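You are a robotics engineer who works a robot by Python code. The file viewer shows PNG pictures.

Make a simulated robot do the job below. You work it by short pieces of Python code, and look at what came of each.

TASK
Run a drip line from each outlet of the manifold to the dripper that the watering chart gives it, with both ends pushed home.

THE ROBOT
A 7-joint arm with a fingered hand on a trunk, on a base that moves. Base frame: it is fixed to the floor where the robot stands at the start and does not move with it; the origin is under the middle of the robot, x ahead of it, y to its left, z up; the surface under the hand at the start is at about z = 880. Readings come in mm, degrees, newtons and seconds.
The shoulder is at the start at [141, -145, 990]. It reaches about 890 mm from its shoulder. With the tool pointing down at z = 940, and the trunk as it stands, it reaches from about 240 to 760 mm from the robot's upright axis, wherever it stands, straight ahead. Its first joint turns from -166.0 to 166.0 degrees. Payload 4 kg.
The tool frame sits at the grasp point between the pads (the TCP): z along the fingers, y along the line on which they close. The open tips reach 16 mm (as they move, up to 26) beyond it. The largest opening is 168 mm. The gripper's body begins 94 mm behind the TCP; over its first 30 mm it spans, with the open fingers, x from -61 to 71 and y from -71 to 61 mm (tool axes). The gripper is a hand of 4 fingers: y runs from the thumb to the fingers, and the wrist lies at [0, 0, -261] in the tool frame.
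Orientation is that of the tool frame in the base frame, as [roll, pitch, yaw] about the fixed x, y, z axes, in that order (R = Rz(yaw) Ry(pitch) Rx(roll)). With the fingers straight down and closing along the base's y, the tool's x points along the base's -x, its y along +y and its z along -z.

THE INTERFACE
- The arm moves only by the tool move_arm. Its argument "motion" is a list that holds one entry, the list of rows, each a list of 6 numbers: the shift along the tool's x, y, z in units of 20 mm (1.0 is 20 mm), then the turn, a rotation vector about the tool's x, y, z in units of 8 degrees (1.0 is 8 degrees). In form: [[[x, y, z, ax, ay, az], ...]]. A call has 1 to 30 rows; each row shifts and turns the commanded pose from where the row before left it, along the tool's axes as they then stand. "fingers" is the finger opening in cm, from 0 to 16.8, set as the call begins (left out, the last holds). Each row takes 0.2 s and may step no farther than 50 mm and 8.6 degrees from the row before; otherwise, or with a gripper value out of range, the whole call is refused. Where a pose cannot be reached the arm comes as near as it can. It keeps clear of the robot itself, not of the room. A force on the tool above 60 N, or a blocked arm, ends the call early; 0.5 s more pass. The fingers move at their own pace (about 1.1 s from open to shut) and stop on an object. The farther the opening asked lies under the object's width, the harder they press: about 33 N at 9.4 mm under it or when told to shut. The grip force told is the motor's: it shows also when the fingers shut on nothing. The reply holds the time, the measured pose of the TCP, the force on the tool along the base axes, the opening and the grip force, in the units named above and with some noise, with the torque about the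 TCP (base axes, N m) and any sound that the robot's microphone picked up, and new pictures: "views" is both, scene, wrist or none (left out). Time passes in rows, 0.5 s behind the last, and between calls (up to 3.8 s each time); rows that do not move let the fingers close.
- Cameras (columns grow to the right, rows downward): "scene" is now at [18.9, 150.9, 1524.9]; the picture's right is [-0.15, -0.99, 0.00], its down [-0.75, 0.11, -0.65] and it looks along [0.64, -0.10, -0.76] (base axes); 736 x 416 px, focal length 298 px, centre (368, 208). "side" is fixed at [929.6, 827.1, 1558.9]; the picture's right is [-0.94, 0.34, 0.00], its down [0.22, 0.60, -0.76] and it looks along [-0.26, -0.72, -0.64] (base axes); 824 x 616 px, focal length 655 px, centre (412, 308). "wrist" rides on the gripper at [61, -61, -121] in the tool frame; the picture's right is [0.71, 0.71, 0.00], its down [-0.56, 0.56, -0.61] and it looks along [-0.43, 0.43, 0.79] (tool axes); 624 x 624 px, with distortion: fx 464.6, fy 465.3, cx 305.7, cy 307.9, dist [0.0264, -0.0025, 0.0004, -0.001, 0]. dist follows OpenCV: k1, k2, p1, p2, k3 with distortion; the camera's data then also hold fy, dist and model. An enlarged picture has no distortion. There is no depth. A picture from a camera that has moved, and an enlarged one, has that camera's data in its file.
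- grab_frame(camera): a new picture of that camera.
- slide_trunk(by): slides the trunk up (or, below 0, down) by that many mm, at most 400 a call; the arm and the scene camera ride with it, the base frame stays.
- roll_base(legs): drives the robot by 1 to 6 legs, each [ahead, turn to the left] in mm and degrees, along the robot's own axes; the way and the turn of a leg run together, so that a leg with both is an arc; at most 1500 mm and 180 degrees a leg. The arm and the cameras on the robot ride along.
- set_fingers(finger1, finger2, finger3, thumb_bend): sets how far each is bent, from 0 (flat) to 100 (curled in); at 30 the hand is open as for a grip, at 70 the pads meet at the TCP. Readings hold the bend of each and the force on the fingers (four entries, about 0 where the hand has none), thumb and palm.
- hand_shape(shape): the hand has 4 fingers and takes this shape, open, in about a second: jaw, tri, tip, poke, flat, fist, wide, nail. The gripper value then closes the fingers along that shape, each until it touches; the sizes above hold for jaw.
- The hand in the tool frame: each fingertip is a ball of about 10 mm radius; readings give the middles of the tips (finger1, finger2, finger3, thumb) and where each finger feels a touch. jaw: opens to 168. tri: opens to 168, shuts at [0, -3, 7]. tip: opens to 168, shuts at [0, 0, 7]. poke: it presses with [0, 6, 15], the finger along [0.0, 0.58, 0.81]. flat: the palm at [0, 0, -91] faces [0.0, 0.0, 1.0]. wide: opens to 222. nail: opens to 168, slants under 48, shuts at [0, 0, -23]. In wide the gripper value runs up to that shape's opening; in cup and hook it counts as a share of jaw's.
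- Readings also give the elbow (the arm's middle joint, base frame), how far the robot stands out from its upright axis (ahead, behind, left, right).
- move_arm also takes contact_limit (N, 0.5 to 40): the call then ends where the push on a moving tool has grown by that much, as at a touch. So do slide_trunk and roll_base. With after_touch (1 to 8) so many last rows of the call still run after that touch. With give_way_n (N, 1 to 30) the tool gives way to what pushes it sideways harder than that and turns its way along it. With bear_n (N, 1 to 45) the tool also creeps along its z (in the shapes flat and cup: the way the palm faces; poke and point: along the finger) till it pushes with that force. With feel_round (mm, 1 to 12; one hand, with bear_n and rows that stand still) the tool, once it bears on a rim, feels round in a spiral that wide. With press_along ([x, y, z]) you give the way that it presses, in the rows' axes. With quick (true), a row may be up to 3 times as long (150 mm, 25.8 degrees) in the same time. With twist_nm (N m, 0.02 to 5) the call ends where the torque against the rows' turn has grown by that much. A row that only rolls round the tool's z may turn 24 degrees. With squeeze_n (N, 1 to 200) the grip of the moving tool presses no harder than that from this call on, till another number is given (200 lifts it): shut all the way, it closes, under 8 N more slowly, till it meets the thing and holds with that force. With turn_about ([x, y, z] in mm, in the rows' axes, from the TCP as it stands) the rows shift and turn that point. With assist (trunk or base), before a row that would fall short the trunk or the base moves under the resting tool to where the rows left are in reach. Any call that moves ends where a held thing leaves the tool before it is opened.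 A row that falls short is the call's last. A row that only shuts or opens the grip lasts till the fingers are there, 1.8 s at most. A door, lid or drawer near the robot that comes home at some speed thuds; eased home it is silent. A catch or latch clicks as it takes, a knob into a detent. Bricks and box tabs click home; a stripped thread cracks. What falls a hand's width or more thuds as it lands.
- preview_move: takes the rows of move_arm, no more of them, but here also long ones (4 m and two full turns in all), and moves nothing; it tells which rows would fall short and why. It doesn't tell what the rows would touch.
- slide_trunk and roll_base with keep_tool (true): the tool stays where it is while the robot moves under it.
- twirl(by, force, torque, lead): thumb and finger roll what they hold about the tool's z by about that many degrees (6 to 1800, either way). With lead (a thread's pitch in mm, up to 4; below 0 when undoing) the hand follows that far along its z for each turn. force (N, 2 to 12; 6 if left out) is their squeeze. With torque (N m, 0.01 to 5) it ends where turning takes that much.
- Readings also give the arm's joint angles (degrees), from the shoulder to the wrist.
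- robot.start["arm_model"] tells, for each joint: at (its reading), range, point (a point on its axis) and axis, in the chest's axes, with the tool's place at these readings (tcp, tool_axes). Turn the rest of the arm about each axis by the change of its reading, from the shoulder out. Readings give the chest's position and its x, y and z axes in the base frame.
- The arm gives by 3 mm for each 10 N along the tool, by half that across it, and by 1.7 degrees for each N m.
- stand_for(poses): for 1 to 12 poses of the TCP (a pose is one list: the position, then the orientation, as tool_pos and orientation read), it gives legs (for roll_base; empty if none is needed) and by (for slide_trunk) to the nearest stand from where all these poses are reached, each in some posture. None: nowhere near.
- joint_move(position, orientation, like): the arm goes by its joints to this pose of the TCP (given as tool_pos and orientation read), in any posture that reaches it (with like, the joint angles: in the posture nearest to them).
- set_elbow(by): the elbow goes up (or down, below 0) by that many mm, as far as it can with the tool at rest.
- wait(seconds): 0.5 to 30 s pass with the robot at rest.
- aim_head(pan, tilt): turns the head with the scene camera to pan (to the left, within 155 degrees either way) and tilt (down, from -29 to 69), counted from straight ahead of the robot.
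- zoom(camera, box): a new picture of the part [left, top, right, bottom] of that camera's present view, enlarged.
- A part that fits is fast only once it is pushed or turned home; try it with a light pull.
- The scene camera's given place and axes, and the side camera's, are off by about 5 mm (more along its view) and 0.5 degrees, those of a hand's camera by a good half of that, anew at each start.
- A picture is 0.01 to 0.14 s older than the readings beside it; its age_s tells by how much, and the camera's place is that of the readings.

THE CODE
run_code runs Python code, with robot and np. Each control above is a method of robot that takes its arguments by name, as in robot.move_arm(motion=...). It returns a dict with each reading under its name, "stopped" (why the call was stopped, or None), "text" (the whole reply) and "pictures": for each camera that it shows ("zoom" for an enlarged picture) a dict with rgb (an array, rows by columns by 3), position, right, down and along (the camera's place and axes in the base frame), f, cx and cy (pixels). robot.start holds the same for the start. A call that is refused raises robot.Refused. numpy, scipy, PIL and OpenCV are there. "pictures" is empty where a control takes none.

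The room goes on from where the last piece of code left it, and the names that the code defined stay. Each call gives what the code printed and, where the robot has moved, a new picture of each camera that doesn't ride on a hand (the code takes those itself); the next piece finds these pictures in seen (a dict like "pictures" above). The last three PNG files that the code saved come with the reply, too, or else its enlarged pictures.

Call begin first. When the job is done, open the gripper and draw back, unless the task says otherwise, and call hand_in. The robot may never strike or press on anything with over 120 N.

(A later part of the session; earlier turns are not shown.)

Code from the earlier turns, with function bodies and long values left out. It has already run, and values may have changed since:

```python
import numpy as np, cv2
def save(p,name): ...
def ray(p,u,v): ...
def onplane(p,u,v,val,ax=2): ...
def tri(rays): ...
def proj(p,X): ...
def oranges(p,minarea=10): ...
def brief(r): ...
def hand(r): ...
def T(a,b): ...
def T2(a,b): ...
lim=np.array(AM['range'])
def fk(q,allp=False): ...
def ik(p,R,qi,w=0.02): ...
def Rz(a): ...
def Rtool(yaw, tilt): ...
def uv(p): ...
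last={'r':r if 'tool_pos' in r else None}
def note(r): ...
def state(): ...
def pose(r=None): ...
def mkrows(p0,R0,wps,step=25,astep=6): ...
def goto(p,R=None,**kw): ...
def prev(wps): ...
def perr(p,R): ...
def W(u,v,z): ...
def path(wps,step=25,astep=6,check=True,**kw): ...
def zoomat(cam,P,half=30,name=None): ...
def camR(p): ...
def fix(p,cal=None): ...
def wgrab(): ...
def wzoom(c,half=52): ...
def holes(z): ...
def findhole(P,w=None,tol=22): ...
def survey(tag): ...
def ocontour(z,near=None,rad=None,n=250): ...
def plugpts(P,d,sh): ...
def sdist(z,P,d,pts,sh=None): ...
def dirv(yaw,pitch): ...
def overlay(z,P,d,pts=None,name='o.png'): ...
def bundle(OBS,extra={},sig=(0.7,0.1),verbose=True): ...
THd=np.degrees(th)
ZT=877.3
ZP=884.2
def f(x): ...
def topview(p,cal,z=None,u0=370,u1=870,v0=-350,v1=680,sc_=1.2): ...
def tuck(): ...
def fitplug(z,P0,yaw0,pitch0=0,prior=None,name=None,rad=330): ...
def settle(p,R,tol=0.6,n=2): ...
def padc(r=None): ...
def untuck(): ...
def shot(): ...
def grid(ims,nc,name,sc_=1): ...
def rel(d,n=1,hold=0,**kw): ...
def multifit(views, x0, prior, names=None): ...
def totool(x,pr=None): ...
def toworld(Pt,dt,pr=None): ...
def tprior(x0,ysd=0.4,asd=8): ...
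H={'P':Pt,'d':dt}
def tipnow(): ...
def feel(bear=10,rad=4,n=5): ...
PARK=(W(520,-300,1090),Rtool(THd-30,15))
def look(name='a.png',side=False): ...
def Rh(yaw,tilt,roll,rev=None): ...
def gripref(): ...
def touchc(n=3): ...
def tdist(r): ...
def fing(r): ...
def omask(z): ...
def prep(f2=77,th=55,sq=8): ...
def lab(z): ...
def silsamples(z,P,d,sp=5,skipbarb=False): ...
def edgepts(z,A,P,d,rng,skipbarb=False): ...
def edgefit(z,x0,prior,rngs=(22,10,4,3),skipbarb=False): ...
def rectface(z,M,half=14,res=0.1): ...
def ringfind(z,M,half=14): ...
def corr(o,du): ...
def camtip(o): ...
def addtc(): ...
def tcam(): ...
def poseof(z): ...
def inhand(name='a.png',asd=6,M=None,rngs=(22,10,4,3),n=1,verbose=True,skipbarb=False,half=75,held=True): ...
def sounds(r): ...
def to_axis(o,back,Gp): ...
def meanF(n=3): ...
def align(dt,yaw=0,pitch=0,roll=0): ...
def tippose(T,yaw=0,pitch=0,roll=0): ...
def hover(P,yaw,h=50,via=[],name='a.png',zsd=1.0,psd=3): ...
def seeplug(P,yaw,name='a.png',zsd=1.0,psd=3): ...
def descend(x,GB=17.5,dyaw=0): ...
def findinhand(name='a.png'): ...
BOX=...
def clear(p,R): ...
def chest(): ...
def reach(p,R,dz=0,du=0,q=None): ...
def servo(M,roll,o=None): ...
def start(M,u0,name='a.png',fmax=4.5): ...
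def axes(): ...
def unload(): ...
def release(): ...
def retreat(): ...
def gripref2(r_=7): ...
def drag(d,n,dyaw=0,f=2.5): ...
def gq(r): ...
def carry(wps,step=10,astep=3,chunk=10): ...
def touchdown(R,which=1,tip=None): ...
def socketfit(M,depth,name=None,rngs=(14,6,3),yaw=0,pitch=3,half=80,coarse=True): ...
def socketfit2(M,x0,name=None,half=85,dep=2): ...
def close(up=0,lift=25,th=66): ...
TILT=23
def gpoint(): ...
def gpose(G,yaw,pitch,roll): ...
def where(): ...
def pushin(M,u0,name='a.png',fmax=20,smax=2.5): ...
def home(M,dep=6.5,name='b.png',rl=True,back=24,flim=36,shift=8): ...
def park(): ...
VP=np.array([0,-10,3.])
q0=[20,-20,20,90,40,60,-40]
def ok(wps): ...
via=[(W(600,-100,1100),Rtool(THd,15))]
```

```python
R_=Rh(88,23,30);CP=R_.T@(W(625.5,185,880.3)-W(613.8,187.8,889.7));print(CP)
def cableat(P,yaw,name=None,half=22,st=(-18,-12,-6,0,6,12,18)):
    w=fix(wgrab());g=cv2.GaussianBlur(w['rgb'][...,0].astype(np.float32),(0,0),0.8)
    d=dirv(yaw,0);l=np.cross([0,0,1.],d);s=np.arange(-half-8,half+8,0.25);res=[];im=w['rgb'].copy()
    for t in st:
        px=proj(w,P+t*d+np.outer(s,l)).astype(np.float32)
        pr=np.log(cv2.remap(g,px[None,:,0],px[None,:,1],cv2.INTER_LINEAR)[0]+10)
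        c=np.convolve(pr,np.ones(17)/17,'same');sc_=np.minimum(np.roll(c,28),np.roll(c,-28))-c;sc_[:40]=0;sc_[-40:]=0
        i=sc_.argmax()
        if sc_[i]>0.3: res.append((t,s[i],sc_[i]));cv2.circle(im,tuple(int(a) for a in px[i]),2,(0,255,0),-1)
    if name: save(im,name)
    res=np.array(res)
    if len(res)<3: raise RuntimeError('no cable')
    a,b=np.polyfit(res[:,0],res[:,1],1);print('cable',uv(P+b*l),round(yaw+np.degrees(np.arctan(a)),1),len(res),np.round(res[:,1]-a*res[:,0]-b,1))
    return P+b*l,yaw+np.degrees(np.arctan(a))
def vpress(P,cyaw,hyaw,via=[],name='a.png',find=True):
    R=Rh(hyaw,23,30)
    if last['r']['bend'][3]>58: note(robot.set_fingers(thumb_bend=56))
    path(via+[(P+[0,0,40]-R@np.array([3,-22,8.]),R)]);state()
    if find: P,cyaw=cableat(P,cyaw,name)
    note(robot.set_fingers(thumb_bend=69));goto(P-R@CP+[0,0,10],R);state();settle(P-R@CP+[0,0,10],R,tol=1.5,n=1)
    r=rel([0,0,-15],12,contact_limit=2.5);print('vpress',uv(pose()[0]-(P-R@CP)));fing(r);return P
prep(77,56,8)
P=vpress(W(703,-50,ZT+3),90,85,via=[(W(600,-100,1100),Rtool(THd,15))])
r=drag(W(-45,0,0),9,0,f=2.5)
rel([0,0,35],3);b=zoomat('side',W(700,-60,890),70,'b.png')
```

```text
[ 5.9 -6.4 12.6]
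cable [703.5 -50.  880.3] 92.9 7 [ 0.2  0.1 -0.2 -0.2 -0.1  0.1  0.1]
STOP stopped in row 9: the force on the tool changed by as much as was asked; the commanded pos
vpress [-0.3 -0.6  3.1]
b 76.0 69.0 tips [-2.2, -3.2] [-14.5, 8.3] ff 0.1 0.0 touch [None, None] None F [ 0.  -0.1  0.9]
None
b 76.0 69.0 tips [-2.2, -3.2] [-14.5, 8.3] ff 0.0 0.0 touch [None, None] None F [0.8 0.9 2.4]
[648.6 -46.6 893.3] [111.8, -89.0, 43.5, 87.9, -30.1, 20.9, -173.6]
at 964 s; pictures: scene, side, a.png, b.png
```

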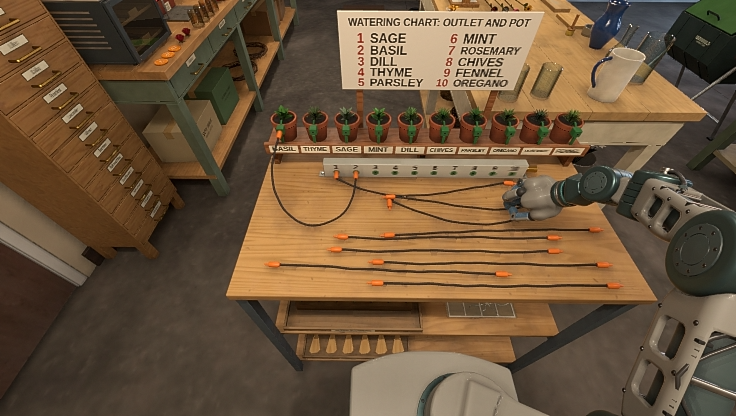

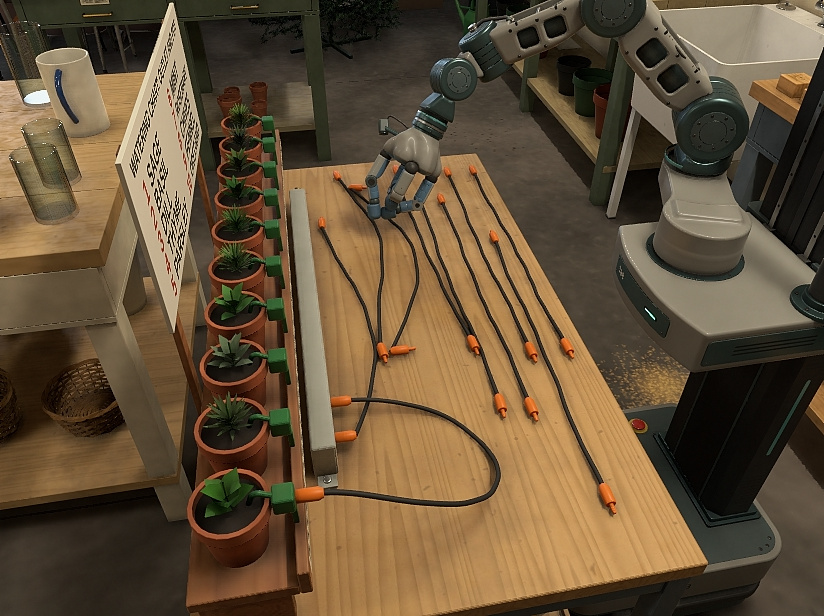

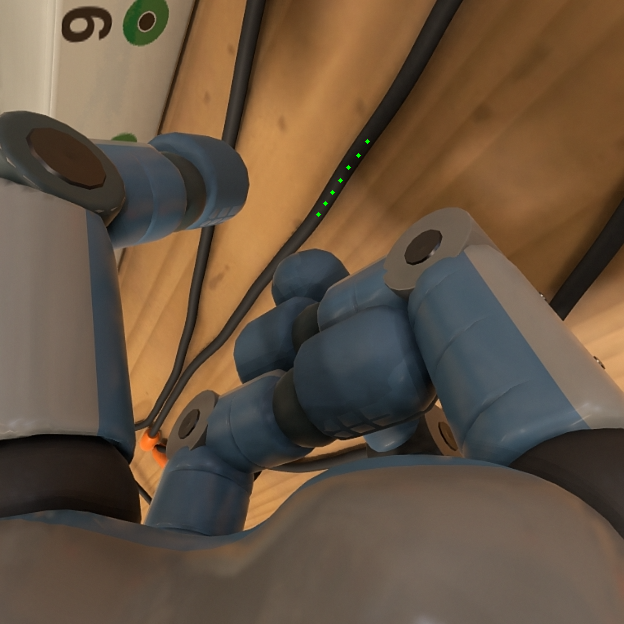

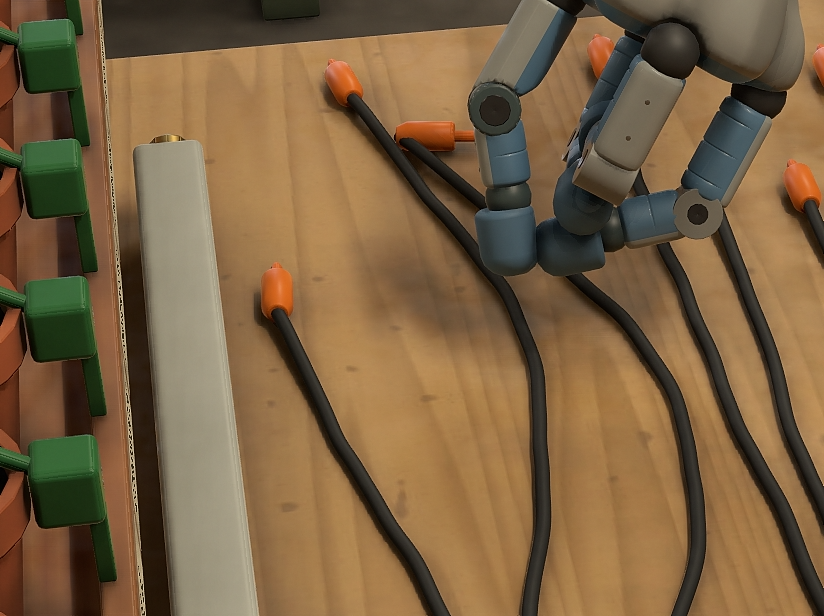

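```python
P=W(757,-48,ZT+3);R=Rh(85,23,30)
path([(P-R@CP+W(-15,0,45),R)]);state()
try: P,cy=cableat(P,102,'a.png',st=(-30,-24,-18,-12,-6,0),half=14)
except Exception as e: print(e)
print(uv(P))
goto(P-R@CP+[0,0,10],R);state()
r=rel([0,0,-15],12,contact_limit=2.5);print(uv(pose()[0]-(P-R@CP)));fing(r)
r=drag(W(-62,8,0),12,0,f=2.5)
rel([0,0,35],3);b=zoomat('side',W(700,-60,890),70,'b.png')
```

```text
cable [755.8 -48.2 880.3] 104.5 6 [-0.4  0.4  0.1  0.1  0.1 -0.2]
[755.8 -48.2 880.3]
STOP stopped in row 9: the force on the tool changed by as much as was asked; the commanded pos
[-0.6 -1.5  3.6]
b 76.0 69.0 tips [-2.2, -3.2] [-14.5, 8.3] ff 0.0 0.0 touch [None, None] None F [-0.6 -0.7  1.4]
None
b 76.0 69.0 tips [-2.2, -3.2] [-14.5, 8.3] ff 0.0 0.1 touch [None, None] None F [ 0.6 -0.5  2. ]
[683.  -36.5 893.2] [105.6, -85.2, 46.8, 83.5, -29.5, 20.6, -171.3]
at 973 s; pictures: scene, side, a.png, b.png
```

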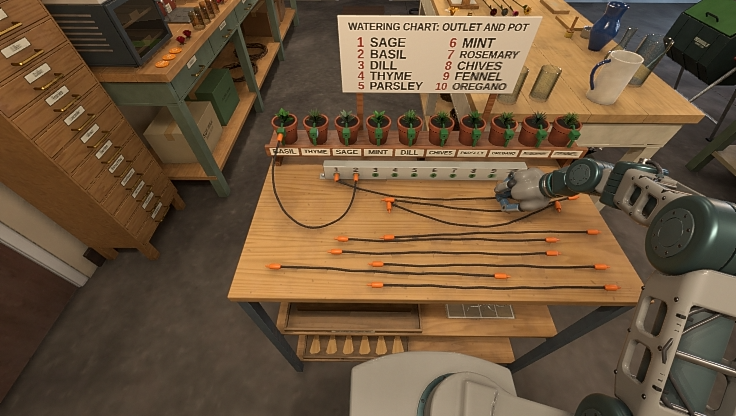

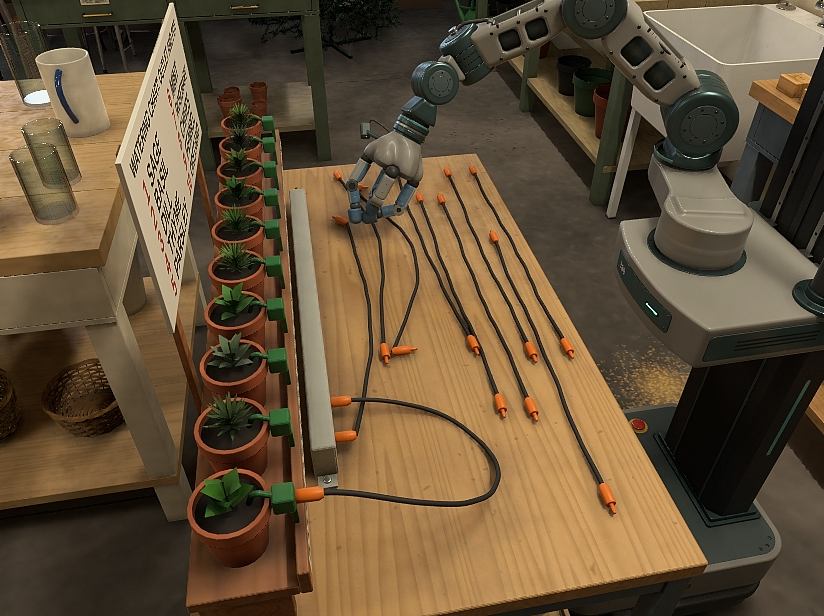

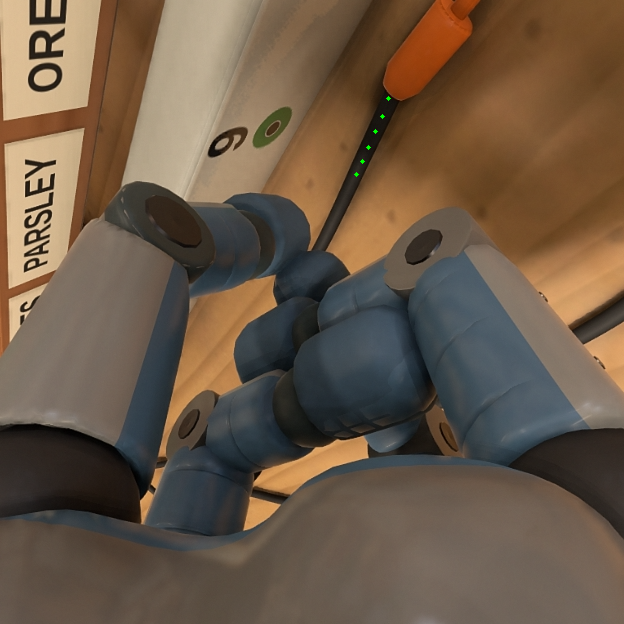

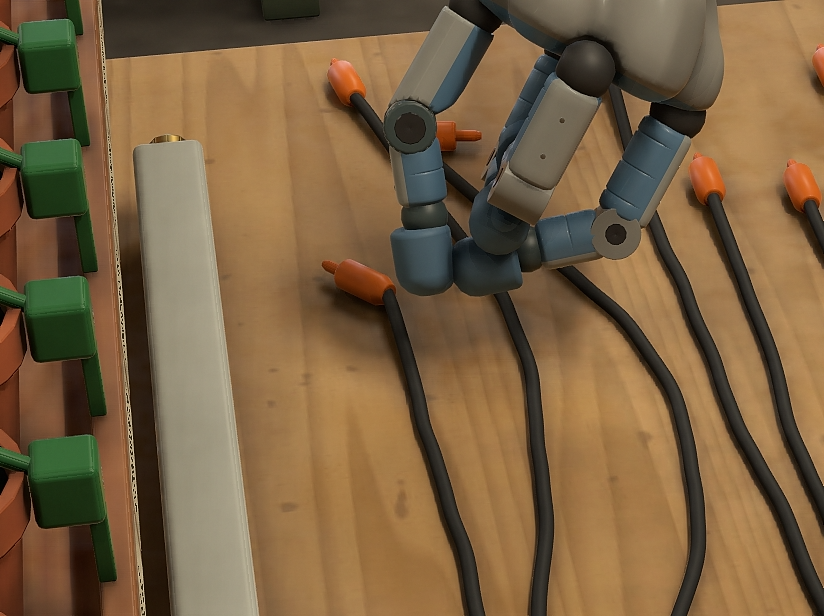

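```python
rel([0,0,60],3);prep(78,56,8);ROLL=26;TILT=23
x=hover(W(722,-100,ZP),-45,via=[(W(640,-60,1050),Rh(20,TILT,20))])
Rg=Rh(x[3],TILT,ROLL);G=x[:3]-18*dirv(x[3],x[4]);p_=G-Rg@gripref()+[0,0,4];print(clear(p_,Rg),ok([(p_,Rg)]))
```

```text
plug [ 730.  -109.2  885.1] [-49.8  -0. ] q 0.92 149 149 j [44.4, -54.4, 57.3, 56.8, 70.3, 54.9, -93.3]
(-6.6, (0, 0, -120), 'manifold') OK
at 982 s; pictures: scene, side, a.png
```

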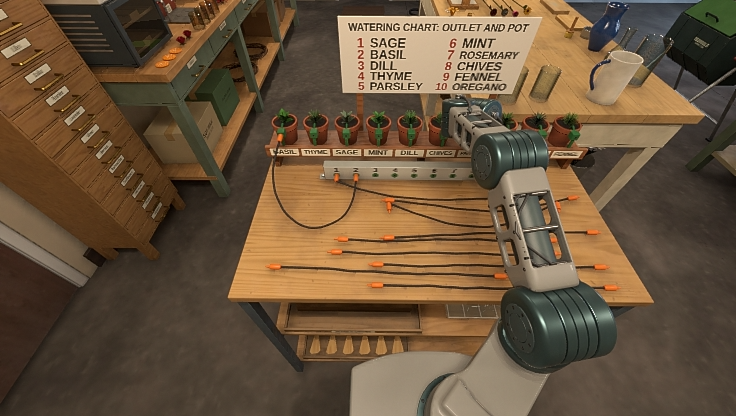

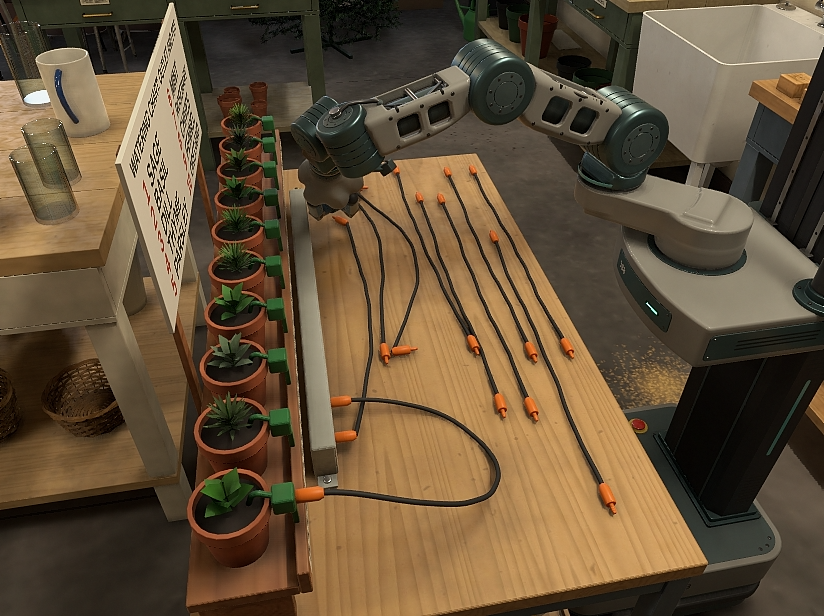

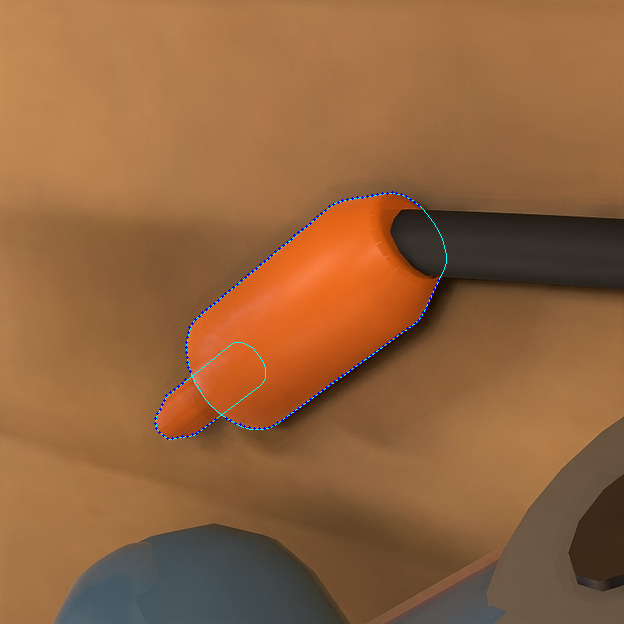

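```python
SPH=[((0,0,-130),48),((0,0,-185),45),((0,0,-261),72),((70,-70,-137),24),((0,46,-38),13),((0,-58,-45),13),((-40,0,-42),13),((-28,0,-33),11),((40,0,-39),12),((-16,0,-25),11),
     ((43,0,-112),21),((-43,0,-112),21),((0,43,-112),21),((0,-43,-112),21),((0,47,-70),14),((-44,0,-70),14),((44,0,-70),14),((0,-52,-70),14)]
for dy in (0,8,14):
    Rg=Rh(x[3]+dy,TILT,ROLL);G=x[:3]-18*dirv(x[3],x[4]);p_=G-Rg@gripref()+[0,0,4]
    sv=BOX.pop('table');print(dy,clear(p_,Rg));BOX['table']=sv
```

```text
0 (-9.3, (0, 47, -70), 'manifold')
8 (1.1, (0, 47, -70), 'manifold')
14 (9.6, (0, 47, -70), 'manifold')
at 982 s; pictures: none, as the robot has not moved
```

```python
e=descend(x,GB=17.5,dyaw=14);r=close(lift=0);rel(W(-12,0,20),4)
o=findinhand();where()
E_=np.array([784,936.3])
def edgepose(v,yaw,roll,gap):
    p,R=gpose(W(784,v,940),yaw,0,roll);n=uv(R@np.array([0,-0.44,-0.9]));n[1]=0;n/=np.linalg.norm(n)
    if abs(n[0])>0.7: n=np.array([np.sign(n[0])*0.74,0,0.673])
    G=W(E_[0],v,E_[1])+(6.8+gap)*W(*n)
    return gpose(G,yaw,0,roll),W(*n)
(pe,Re),ne=edgepose(45,-90,-30,9);print(uv(ne),clear(pe,Re),clear(pe-15*ne,Re))
wps=[gpose(W(715,-40,945),-60,0,0),gpose(W(745,30,965),-85,0,-25),(pe,Re)];print([clear(*w_) for w_ in wps],ok(wps))
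```

```text
STOP stopped in row 14: the force on the tool changed by as much as was asked; the commanded po
err [0.8 0.3 3.7] [0.0, 0.0, 0.1, 0.1, 0.0, 0.0]
b 77.0 56.0 tips [-4.4, -5.1] [-39.1, 6.6] ff 0.0 0.0 touch [None, None] None F [-1.2  0.7  0. ]
b 77.0 63.0 tips [-4.4, -5.1] [-28.6, 9.0] ff 2.5 7.4 touch [[-0.1, -7.0, -3.3], [3.3, -27.2, 16.6]] 28.6 F [-1.8 -2.2  5.5]
b 77.0 64.0 tips [-2.9, -4.8] [-25.7, 8.9] ff 6.5 5.8 touch [[1.0, -7.6, 1.6], [-0.1, -19.1, 7.2]] 12.8 F [ 0.1 -0.6  0. ]
gq [-4.7  6.4]
inhand tip [-27.8 -10.6  21.9] yaw,pitch [-44.1   0.6] GB 20.9 G-c [2.1 1.5 4.7] n 86 84
  f2 [718.4 -80.4 915. ] th [ 702.9 -101.9  912.5] G [712.5 -93.8 906.1] [  0.  -11.7   9.9]
[-0.7 -0.   0.7] (14.2, (0, 46, -38), 'drip') (3.1, (0, 46, -38), 'drip')
[(45.5, (0, 46, -38), 'manifold'), (37.4, (0, 46, -38), 'drip'), (14.2, (0, 46, -38), 'drip')] OK
at 992 s; pictures: scene, side, a.png
```

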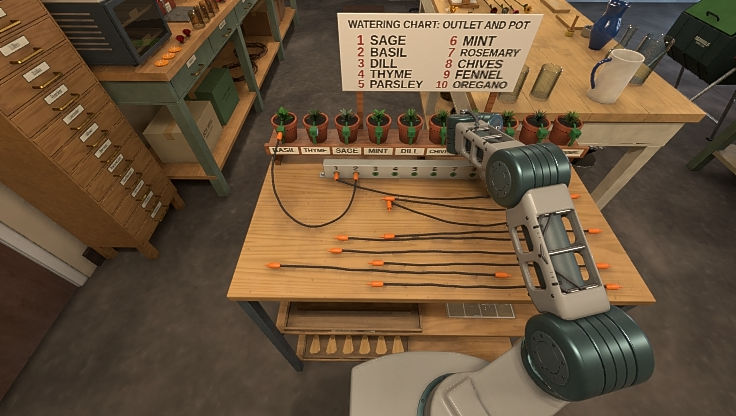

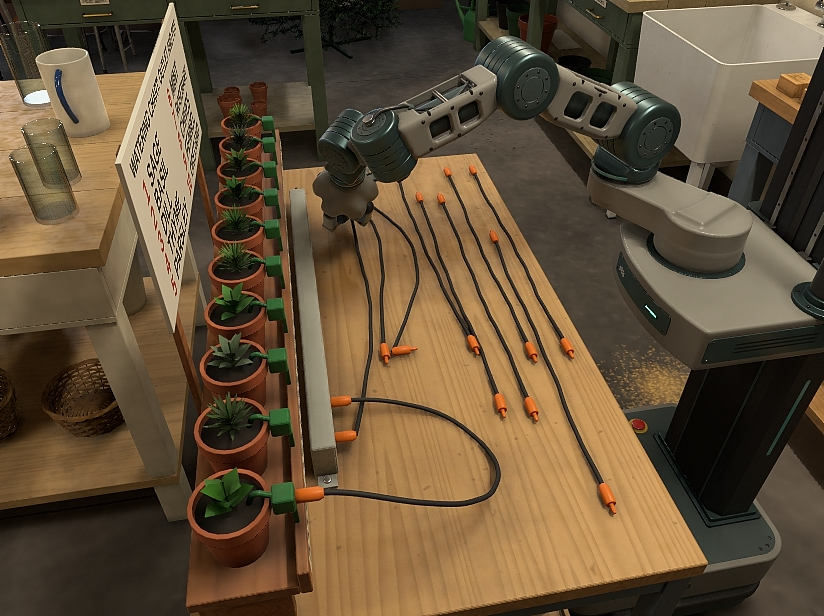

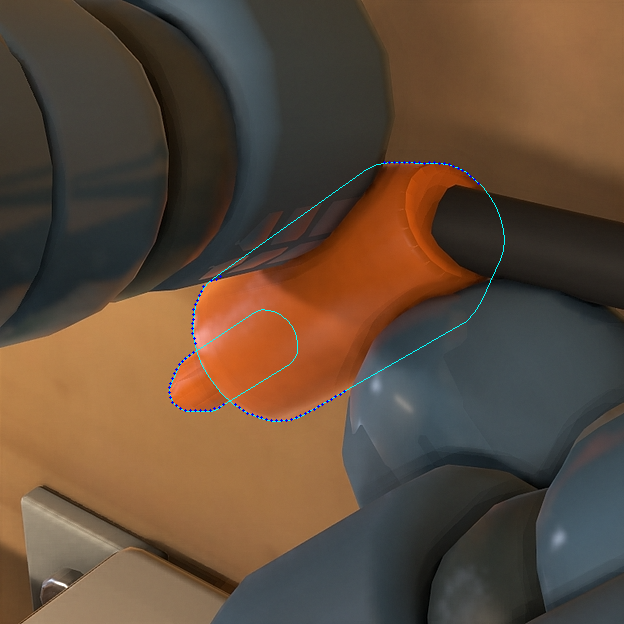

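```python
def seat(ne,fwd=0,name='a.png',tgt=5.0):
    d=pose()[1]@H['d']
    r=rel(-ne*15,15,contact_limit=2.2);r=state();fing(r);where()
    r=note(robot.set_fingers(thumb_bend=64));fing(r)
    for i in range(5):
        r=rel(-1.3*ne+d*fwd/5,1,hold=2);fing(r)
        if np.linalg.norm(r['contact_force'])>8: break
    o=findinhand(name);where();return o
def tighten(ne,name='b.png'):
    rel(0.8*ne,1,squeeze_n=13)
    r=note(robot.set_fingers(thumb_bend=70));fing(r)
    r=rel(4*ne,2,hold=2);fing(r)
    if not tdist(r): raise RuntimeError('not held')
    r=rel(10*ne,2,hold=2);fing(r)
    if r['finger forces'][1]<9: r=note(robot.set_fingers(thumb_bend=71));r=state();fing(r)
    print(gq(r));o=findinhand(name);where();return o
carry(wps,chunk=15);state();o=inhand(None);where()
(pe,Re),ne=edgepose(45,-90,-30,8);goto(pe,Re,check=False);state();where()
o=seat(ne,fwd=2.5)
b=zoomat('side',W(784,45,940),40,'b.png')
```

```text
c [737.5 -39.  955.5] ff 6.8 5.9 13.5 [-4.   5.4] F [ 0.5 -1.2  0.4]
  c [774.2  16.  947.9] ff 6.8 5.1 13.4 [-4.4  4.9] F [ 0.3 -0.2 -1.1]
inhand tip [-27.9 -10.2  22.2] yaw,pitch [-89.9   0.4] GB 21.5 G-c [2.2 1.1 5. ] n 100 97
  f2 [774.8  51.  964.5] th [761.4  47.1 941.8] G [774.4  45.8 948. ] [  0.  -11.3  10.3]
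  f2 [771.3  49.4 960.8] th [757.9  45.7 938.1] G [770.9  44.4 944.3] [  0.  -11.3  10.3]
STOP stopped in row 15: the force on the tool changed by as much as was asked; the commanded po
b 77.0 64.0 tips [-2.9, -4.8] [-25.7, 8.9] ff 6.7 5.2 touch [[0.7, -6.3, 0.4], [-0.2, -18.0, 7.1]] 13.5 F [-0.3 -1.7  0.2]
  f2 [780.8  48.5 952.8] th [767.4  44.9 930.1] G [780.4  43.5 936.3] [  0.  -11.3  10.3]
b 77.0 63.0 tips [-2.9, -4.8] [-25.2, 8.3] ff 8.7 6.2 touch [[0.5, -7.9, 0.0], [0.0, -18.6, 7.0]] 12.8 F [ 0.8 -1.2 -0.2]
b 77.0 63.0 tips [-2.9, -4.8] [-26.3, 7.8] ff 9.0 6.6 touch [[0.2, -6.8, 0.7], [-0.3, -19.2, 7.5]] 14.2 F [-1.9 -0.8  1.2]
b 77.0 63.0 tips [-2.9, -4.8] [-26.3, 7.8] ff 8.5 7.2 touch [[1.0, -6.5, -0.8], [-0.8, -18.7, 7.4]] 14.8 F [-3.2  0.4  1. ]
b 77.0 63.0 tips [-2.9, -4.8] [-26.3, 7.8] ff 8.3 7.9 touch [[0.8, -5.6, -2.0], [0.7, -19.3, 7.2]] 16.5 F [-4.8  1.   1.6]
b 77.0 63.0 tips [-3.3, -6.7] [-26.3, 7.8] ff 7.1 8.5 touch [[1.0, -5.5, -2.2], [-0.8, -19.9, 6.4]] 16.9 F [-6.6  0.1  1.1]
b 77.0 63.0 tips [-4.3, -6.4] [-26.3, 7.8] ff 8.1 8.7 touch [[1.1, -6.2, -2.5], [0.0, -19.7, 5.9]] 15.9 F [-8.2  0.9  2.3]
inhand tip [-28.2 -11.5  18.9] yaw,pitch [-90.7   1.8] GB 20.7 G-c [2.1 0.3 5.4] n 84 84
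  f2 [779.3  48.6 950. ] th [766.7  44.4 927.4] G [778.4  43.6 934. ] [  0.  -12.8   8. ]
at 1010 s; pictures: scene, side, a.png, b.png
```

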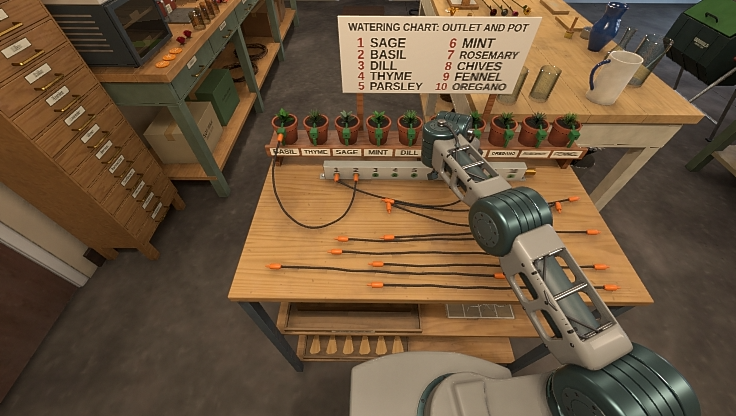

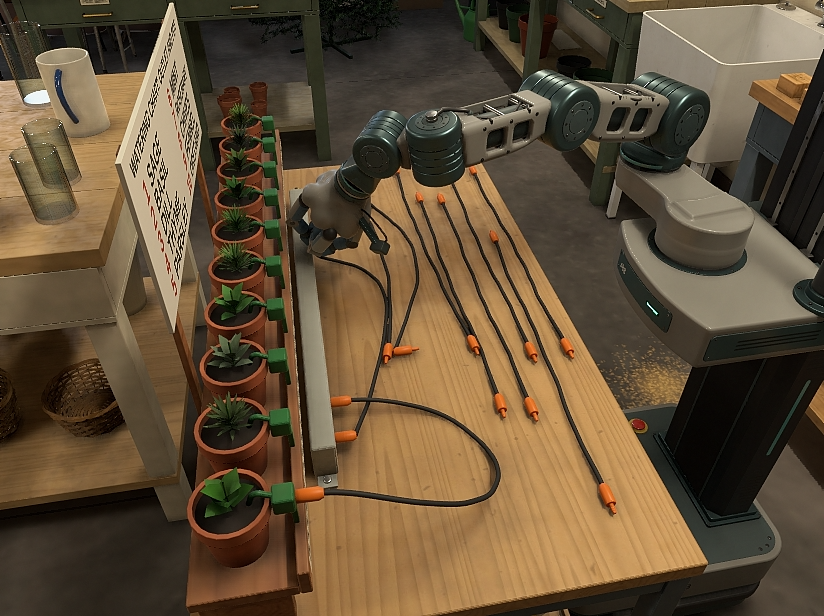

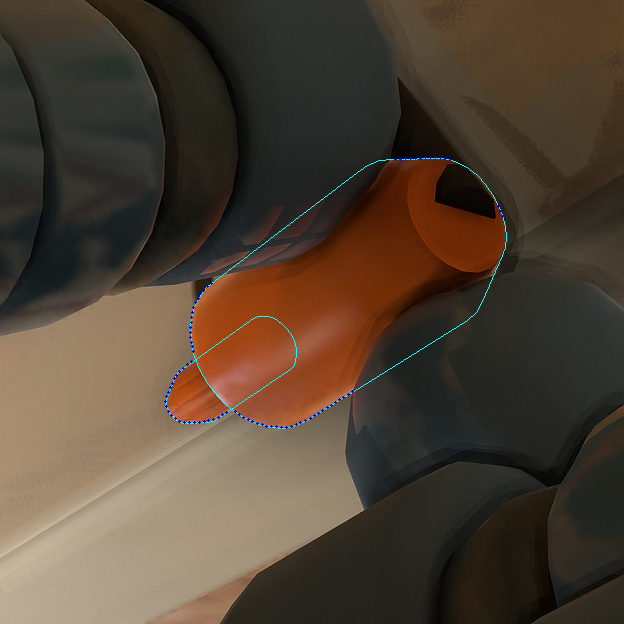

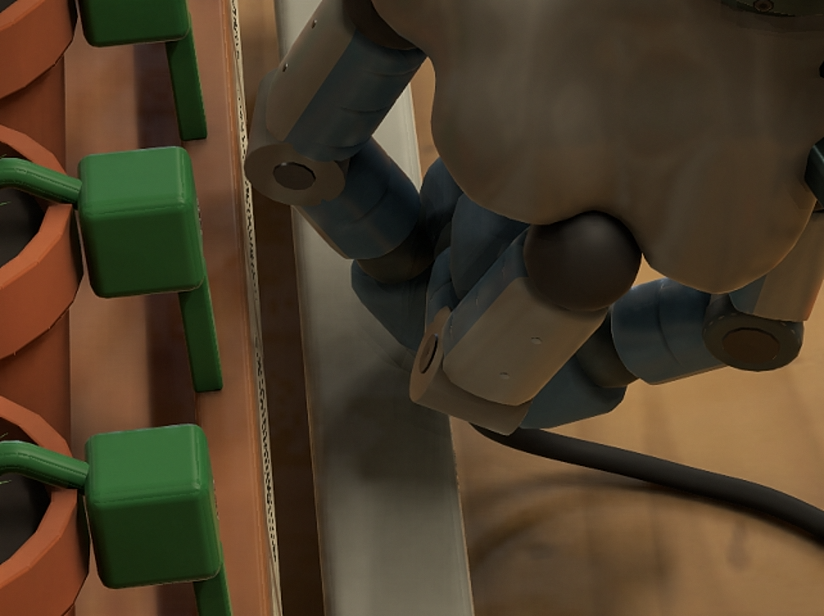

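```python
r=rel(W(-6,0,2),3,hold=1);fing(r);r=rel(W(0,0,8),2,hold=2);fing(r);o=inhand(None);where()
ne=W(-0.72,0,0.69);d=pose()[1]@H['d']
r=rel(-ne*10,12,contact_limit=2.2);r=state();fing(r);where()
r=note(robot.set_fingers(thumb_bend=62.5));fing(r)
```

```text
b 77.0 63.0 tips [-3.6, -5.9] [-26.3, 7.8] ff 8.4 5.8 touch [[0.5, -7.2, -0.2], [0.4, -19.0, 6.0]] 13.3 F [ 0.9 -0.6  0.5]
b 77.0 63.0 tips [-3.6, -5.9] [-26.3, 7.8] ff 8.3 5.3 touch [[1.1, -6.6, 0.1], [0.5, -18.9, 7.2]] 14.2 F [-0.2 -0.7  0.4]
inhand tip [-28.  -10.6  21.1] yaw,pitch [-90.8   0.3] GB 21.2 G-c [2.3 1.4 5.4] n 105 104
  f2 [779.7  46.8 958.2] th [766.3  42.6 935.7] G [779.9  41.1 941.8] [  0.  -11.4   9.6]
STOP stopped in row 9: the force on the tool changed by as much as was asked; the commanded pos
b 77.0 63.0 tips [-3.6, -5.9] [-26.3, 7.8] ff 8.4 5.1 touch [[1.1, -7.0, 0.3], [-0.4, -18.5, 6.7]] 13.2 F [-0.3  1.1  0.8]
  f2 [782.6  47.4 955.6] th [769.1  43.2 933.2] G [782.7  41.7 939.2] [  0.  -11.4   9.6]
b 77.0 62.0 tips [-3.6, -6.8] [-27.7, 8.3] ff 0.0 2.1 touch [None, [0.1, -20.9, 8.6]] None F [-3.1  0.8  1.2]
at 1016 s; pictures: scene, side, 1794_zoom.png
```

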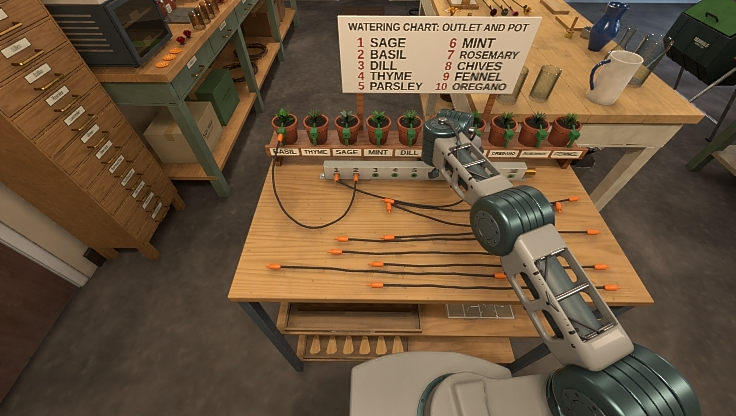

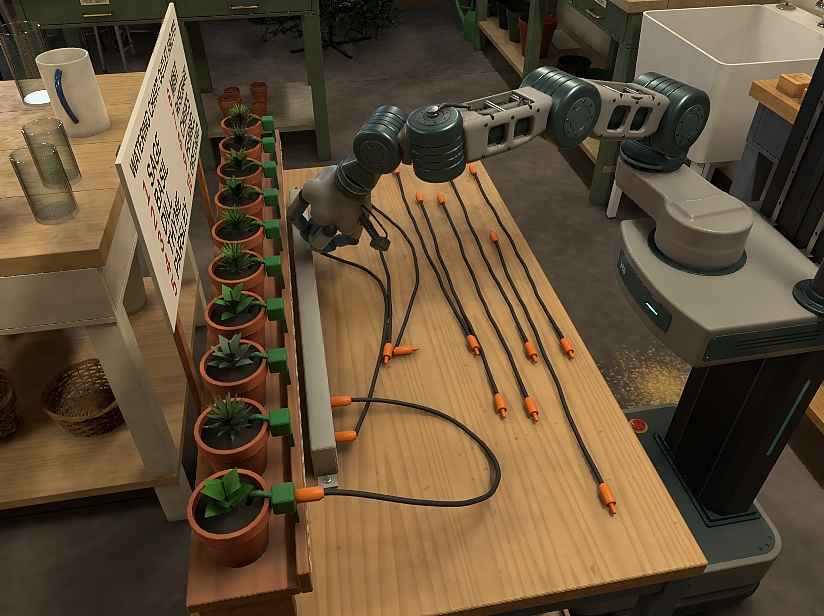

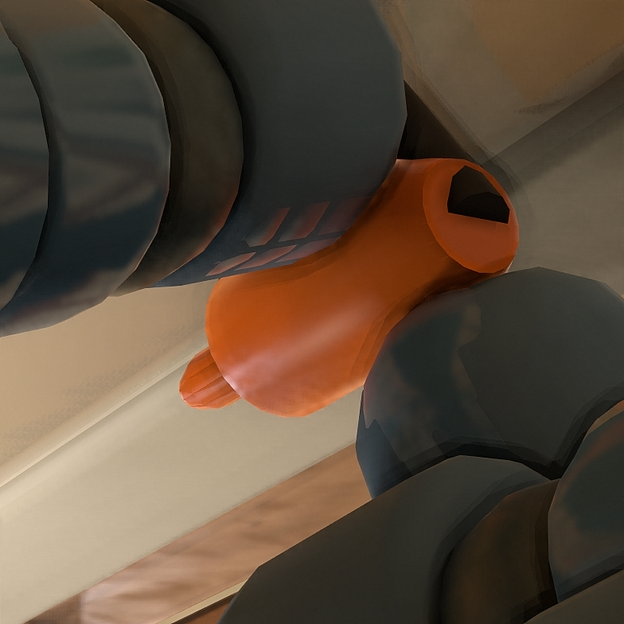

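```python
for i in range(4):
    r=rel(-1.3*ne+d*0.5,1,hold=2);fing(r)
    if np.linalg.norm(r['contact_force'])>8: break
o=findinhand('a.png');where()
```

```text
b 77.0 61.0 tips [-3.0, -4.9] [-27.0, 5.0] ff 6.0 3.8 touch [[1.0, -6.8, -0.9], [-0.5, -19.3, 7.3]] 15.0 F [-3.7 -0.1  1.9]
b 78.0 63.0 tips [-4.3, -5.8] [-27.8, 8.2] ff 4.3 3.7 touch [[0.8, -4.0, -6.0], [-0.2, -19.9, 8.0]] 21.2 F [-4.9  1.   2.4]
b 78.0 62.0 tips [-4.3, -5.8] [-27.7, 6.0] ff 7.1 5.4 touch [[1.0, -5.3, -5.0], [0.1, -19.2, 6.8]] 18.3 F [-5.2  1.   2.7]
b 78.0 62.0 tips [-4.3, -5.8] [-27.6, 8.5] ff 4.6 6.1 touch [[0.4, -6.0, -6.1], [0.0, -20.8, 4.3]] 18.1 F [-7.4  1.2  1. ]
inhand tip [-28.6 -10.6  15. ] yaw,pitch [-88.9   8. ] GB 19.7 G-c [ 1.6 -1.4  6.1] n 110 107
  f2 [783.2  46.7 952.1] th [768.4  42.2 930. ] G [780.   42.4 937.2] [  0.  -14.3   6.5]
at 1020 s; pictures: scene, side, a.png
```

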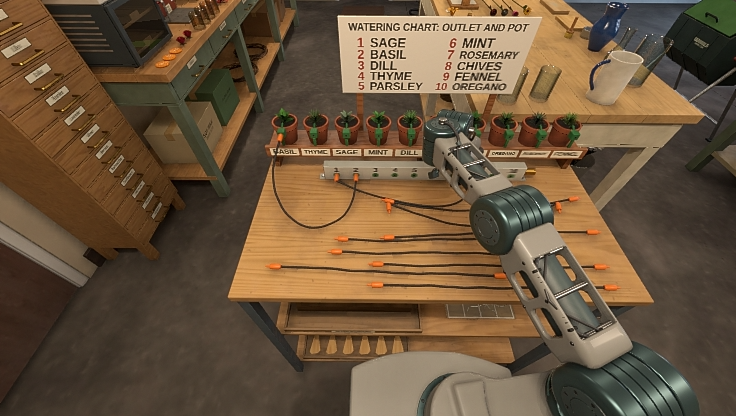

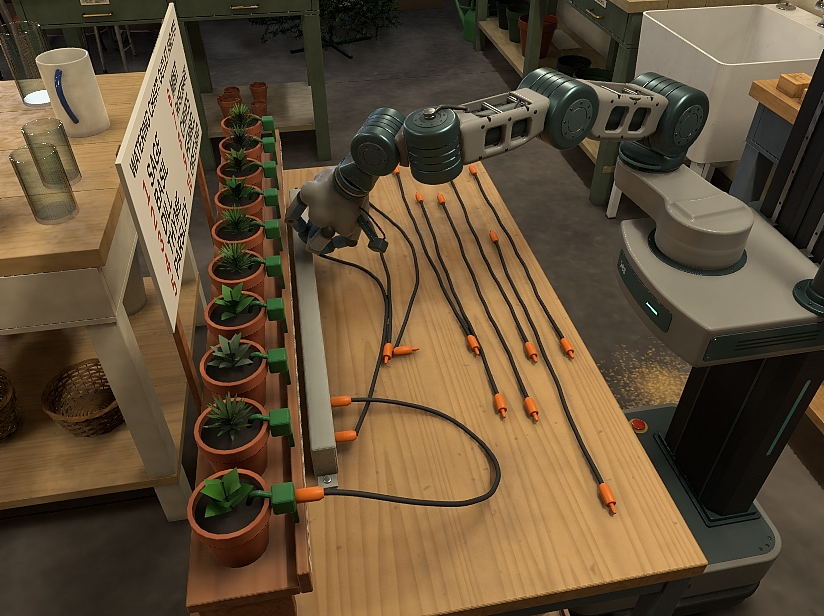

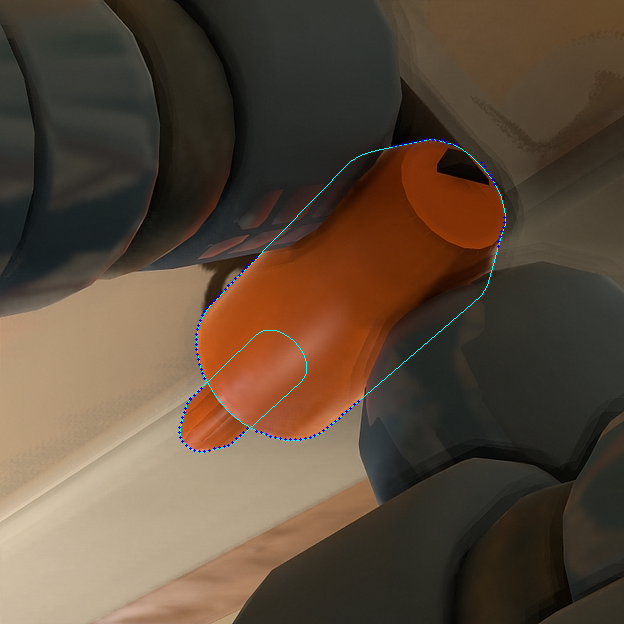

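```python
r=rel(-1.3*ne,1,hold=2);fing(r)
o=tighten(W(-0.9,0,0.44),'a.png')
```

```text
b 78.0 62.0 tips [-4.3, -5.8] [-28.0, 7.2] ff 5.5 7.1 touch [[0.3, -6.1, -4.8], [0.2, -20.2, 4.8]] 17.1 F [-7.6  1.5  0.9]
b 77.0 64.0 tips [-4.3, -5.8] [-27.4, 10.2] ff 2.2 4.1 touch [[-1.1, -2.7, -10.5], [0.6, -22.9, 5.1]] 25.6 F [-5.6  0.6 -0.5]
b 77.0 64.0 tips [-3.4, -5.2] [-26.9, 9.4] ff 3.7 3.2 touch [[-1.2, -7.3, -3.9], [0.1, -20.7, 5.0]] 16.1 F [-0.9  0.6  0.8]
b 77.0 64.0 tips [-3.4, -5.2] [-26.9, 9.4] ff 4.4 3.5 touch [[0.0, -7.8, -3.8], [0.5, -21.2, 5.9]] 16.5 F [0.3 0.1 0. ]
b 77.0 67.0 tips [-3.4, -5.2] [-26.5, 12.5] ff 3.7 3.0 touch [[-0.7, -7.0, -3.0], [-0.4, -19.6, 8.5]] 17.1 F [ 0.3 -0.1  0.3]
[-3.6  2.2]
inhand tip [-28.  -20.   -2.7] yaw,pitch [-124.5   25.1] GB 16.6 G-c [-0.6 -1.3  3. ] n 173 155
  f2 [773.9  45.  958.4] th [761.6  38.  932.9] G [769.6  40.9 944.5] [  0.  -13.9   5.6]
at 1026 s; pictures: scene, side, a.png
```

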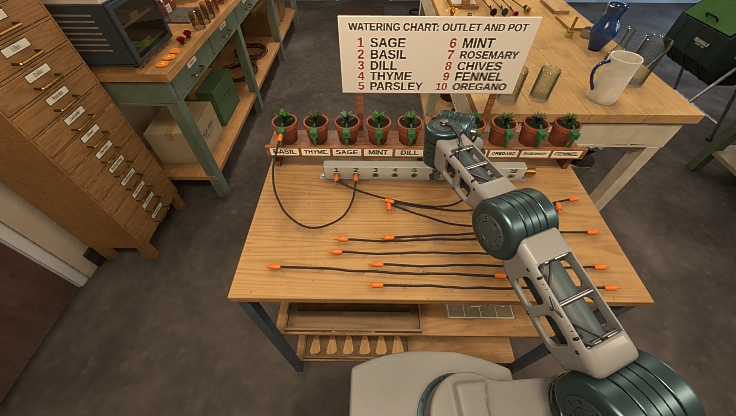

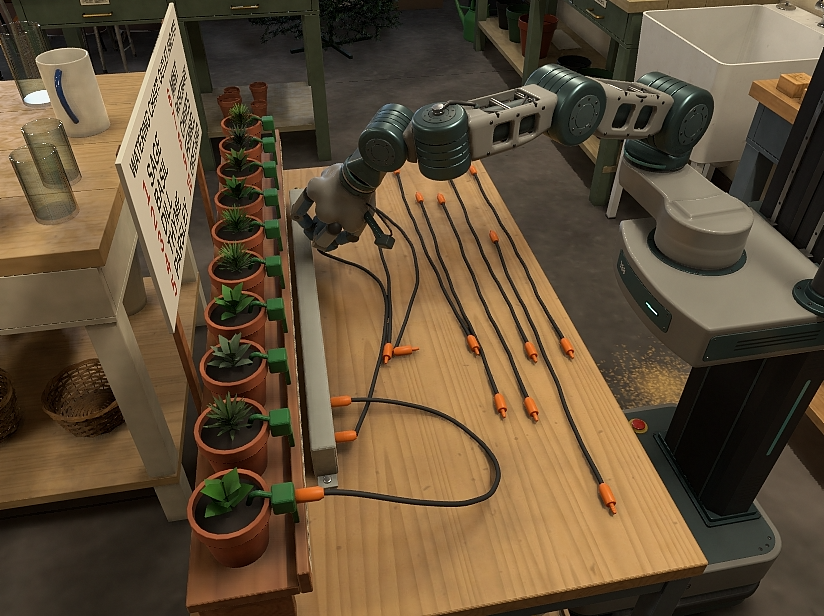

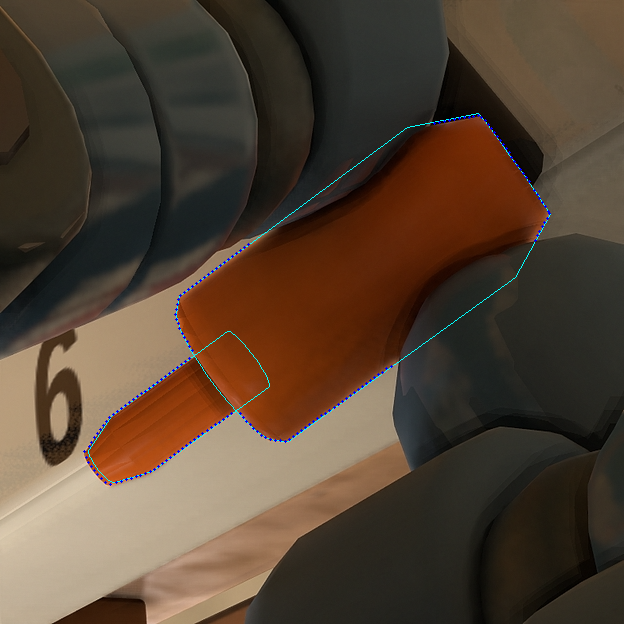

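```python
p,R=pose();print(uv(p+R@np.array([0,-14,5.5])))
Gt=W(779.5,41,939.5);dd=Gt-(p+R@np.array([0,-14,5.5]));print(uv(dd))
r=rel(dd+3*ne,6,hold=1);fing(r)
for i in range(6):
    r=rel(-1.2*ne,1,hold=2);fing(r)
    if np.linalg.norm(r['contact_force'])>4.5: break
H['d']=np.array([-0.97,0.05,0.2]);H['d']/=np.linalg.norm(H['d']);H['P']=np.array([0,-14,5.5])+17*H['d']
o=findinhand('a.png');where()
```

```text
[769.5  40.9 944.6]
[10.   0.1 -5.1]
b 77.0 66.0 tips [-3.4, -5.2] [-26.5, 12.5] ff 2.9 2.8 touch [[-1.3, -5.9, -3.4], [-0.2, -20.2, 8.0]] 18.3 F [-2.3  0.5  1.3]
b 77.0 66.0 tips [-4.3, -5.5] [-26.5, 12.5] ff 3.5 3.0 touch [[-1.9, -4.4, -6.4], [-1.9, -19.8, 8.5]] 21.4 F [-3.5  0.1  2.5]
b 77.0 66.0 tips [-4.3, -5.5] [-26.6, 12.8] ff 3.4 3.2 touch [[-1.2, -3.7, -7.1], [-0.7, -19.4, 7.5]] 21.4 F [-3.6  0.2  1.8]
b 78.0 66.0 tips [-4.3, -5.5] [-25.6, 12.2] ff 3.6 2.7 touch [[-1.1, -4.1, -8.1], [-1.7, -21.0, 6.1]] 22.1 F [-4.7  0.5  1.7]
inhand tip [-29.8 -23.   -1.9] yaw,pitch [-123.7   20.2] GB 18.4 G-c [-0.3 -3.4  5.7] n 145 116
  f2 [781.6  44.9 952.3] th [771.2  39.5 927.2] G [776.9  41.9 938.6] [  0.  -15.1   4.5]
at 1031 s; pictures: scene, side, a.png
```

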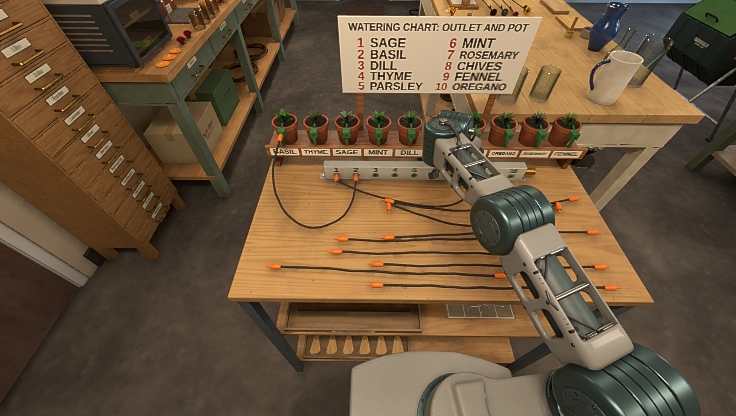

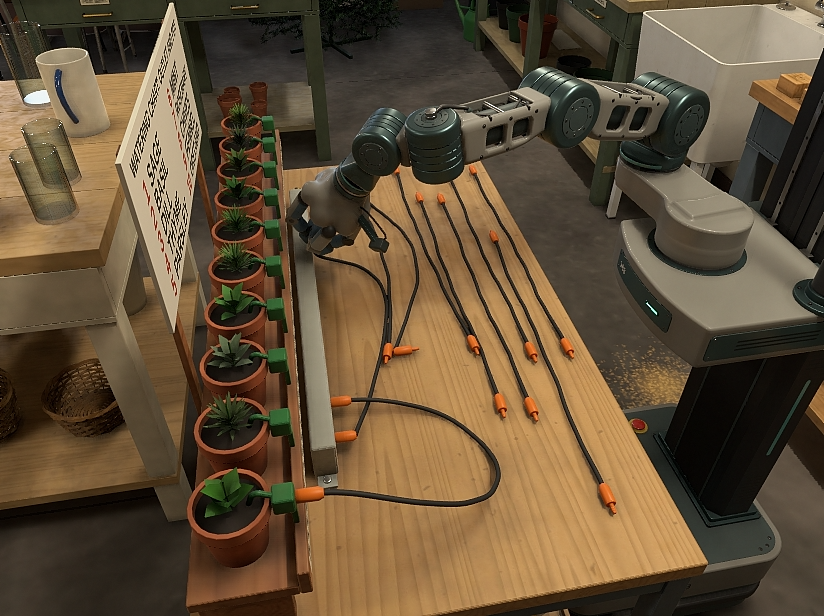

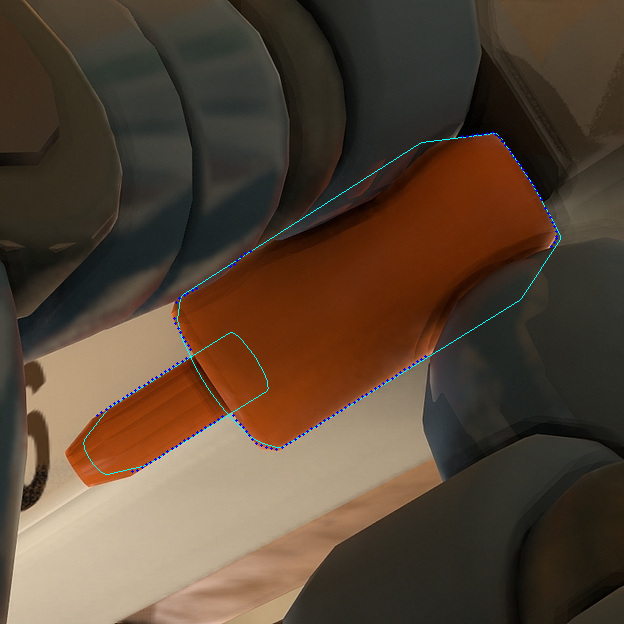

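```python
r=rel(W(-12,0,6),4,hold=1);fing(r)
Gp=np.array([0,-14,5.5])
def hp(G,yaw,tilt,roll,Gp=Gp):
    R=Rh(yaw,tilt,roll);return G-R@Gp,R
wps=[hp(W(735,-10,950),-80,23,-10),hp(W(700,-70,925),-60,18,15),hp(W(700,-80,900),-55,15,24)]
sv=BOX.pop('table');print([clear(*w_) for w_ in wps],ok(wps));BOX['table']=sv
print(ok(wps+[hp(W(666,-80,905),-78,23,20),hp(W(666,-80,890),-78,23,20)]))
carry(wps,chunk=12);r=rel([0,0,-14],12,contact_limit=2);fing(r);print(uv(pose()[0]+pose()[1]@Gp))
r=note(robot.set_fingers(thumb_bend=56));e,n=axes();rel(pose()[1]@np.array([0,3,-2.]),1);rel([0,0,15],2)
prep(78,56,8)
w=wgrab();save(w['rgb'],'a.png')
```

```text
b 77.0 69.0 tips [-2.5, -5.7] [-24.9, 13.5] ff 4.1 2.9 touch [[-0.5, -4.3, 2.4], [-1.9, -20.4, 7.5]] 16.9 F [ 1.5 -0.9  0.2]
[(32.9, (0, 46, -38), 'drip'), (18.1, (0, 46, -38), 'manifold'), (6.5, (0, 47, -70), 'manifold')] OK
OK
  c [722.1 -56.7 961. ] ff 3.8 2.7 14.7 [-2.6  6.4] F [ 1.1 -1.1  0.9]
  c [ 709.  -104.8  918.5] ff 3.7 2.7 15.7 [-2.6  6.3] F [ 0.6  0.  -0.8]
STOP stopped in row 9: the force on the tool changed by as much as was asked; the commanded pos
b 77.0 69.0 tips [-2.5, -5.7] [-24.0, 14.0] ff 3.6 3.6 touch [[-1.7, -4.7, -0.1], [0.0, -21.0, 12.5]] 20.7 F [ 0.6 -0.3  0.8]
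[700.8 -79.8 893.4]
at 1045 s; pictures: scene, side, a.png
```

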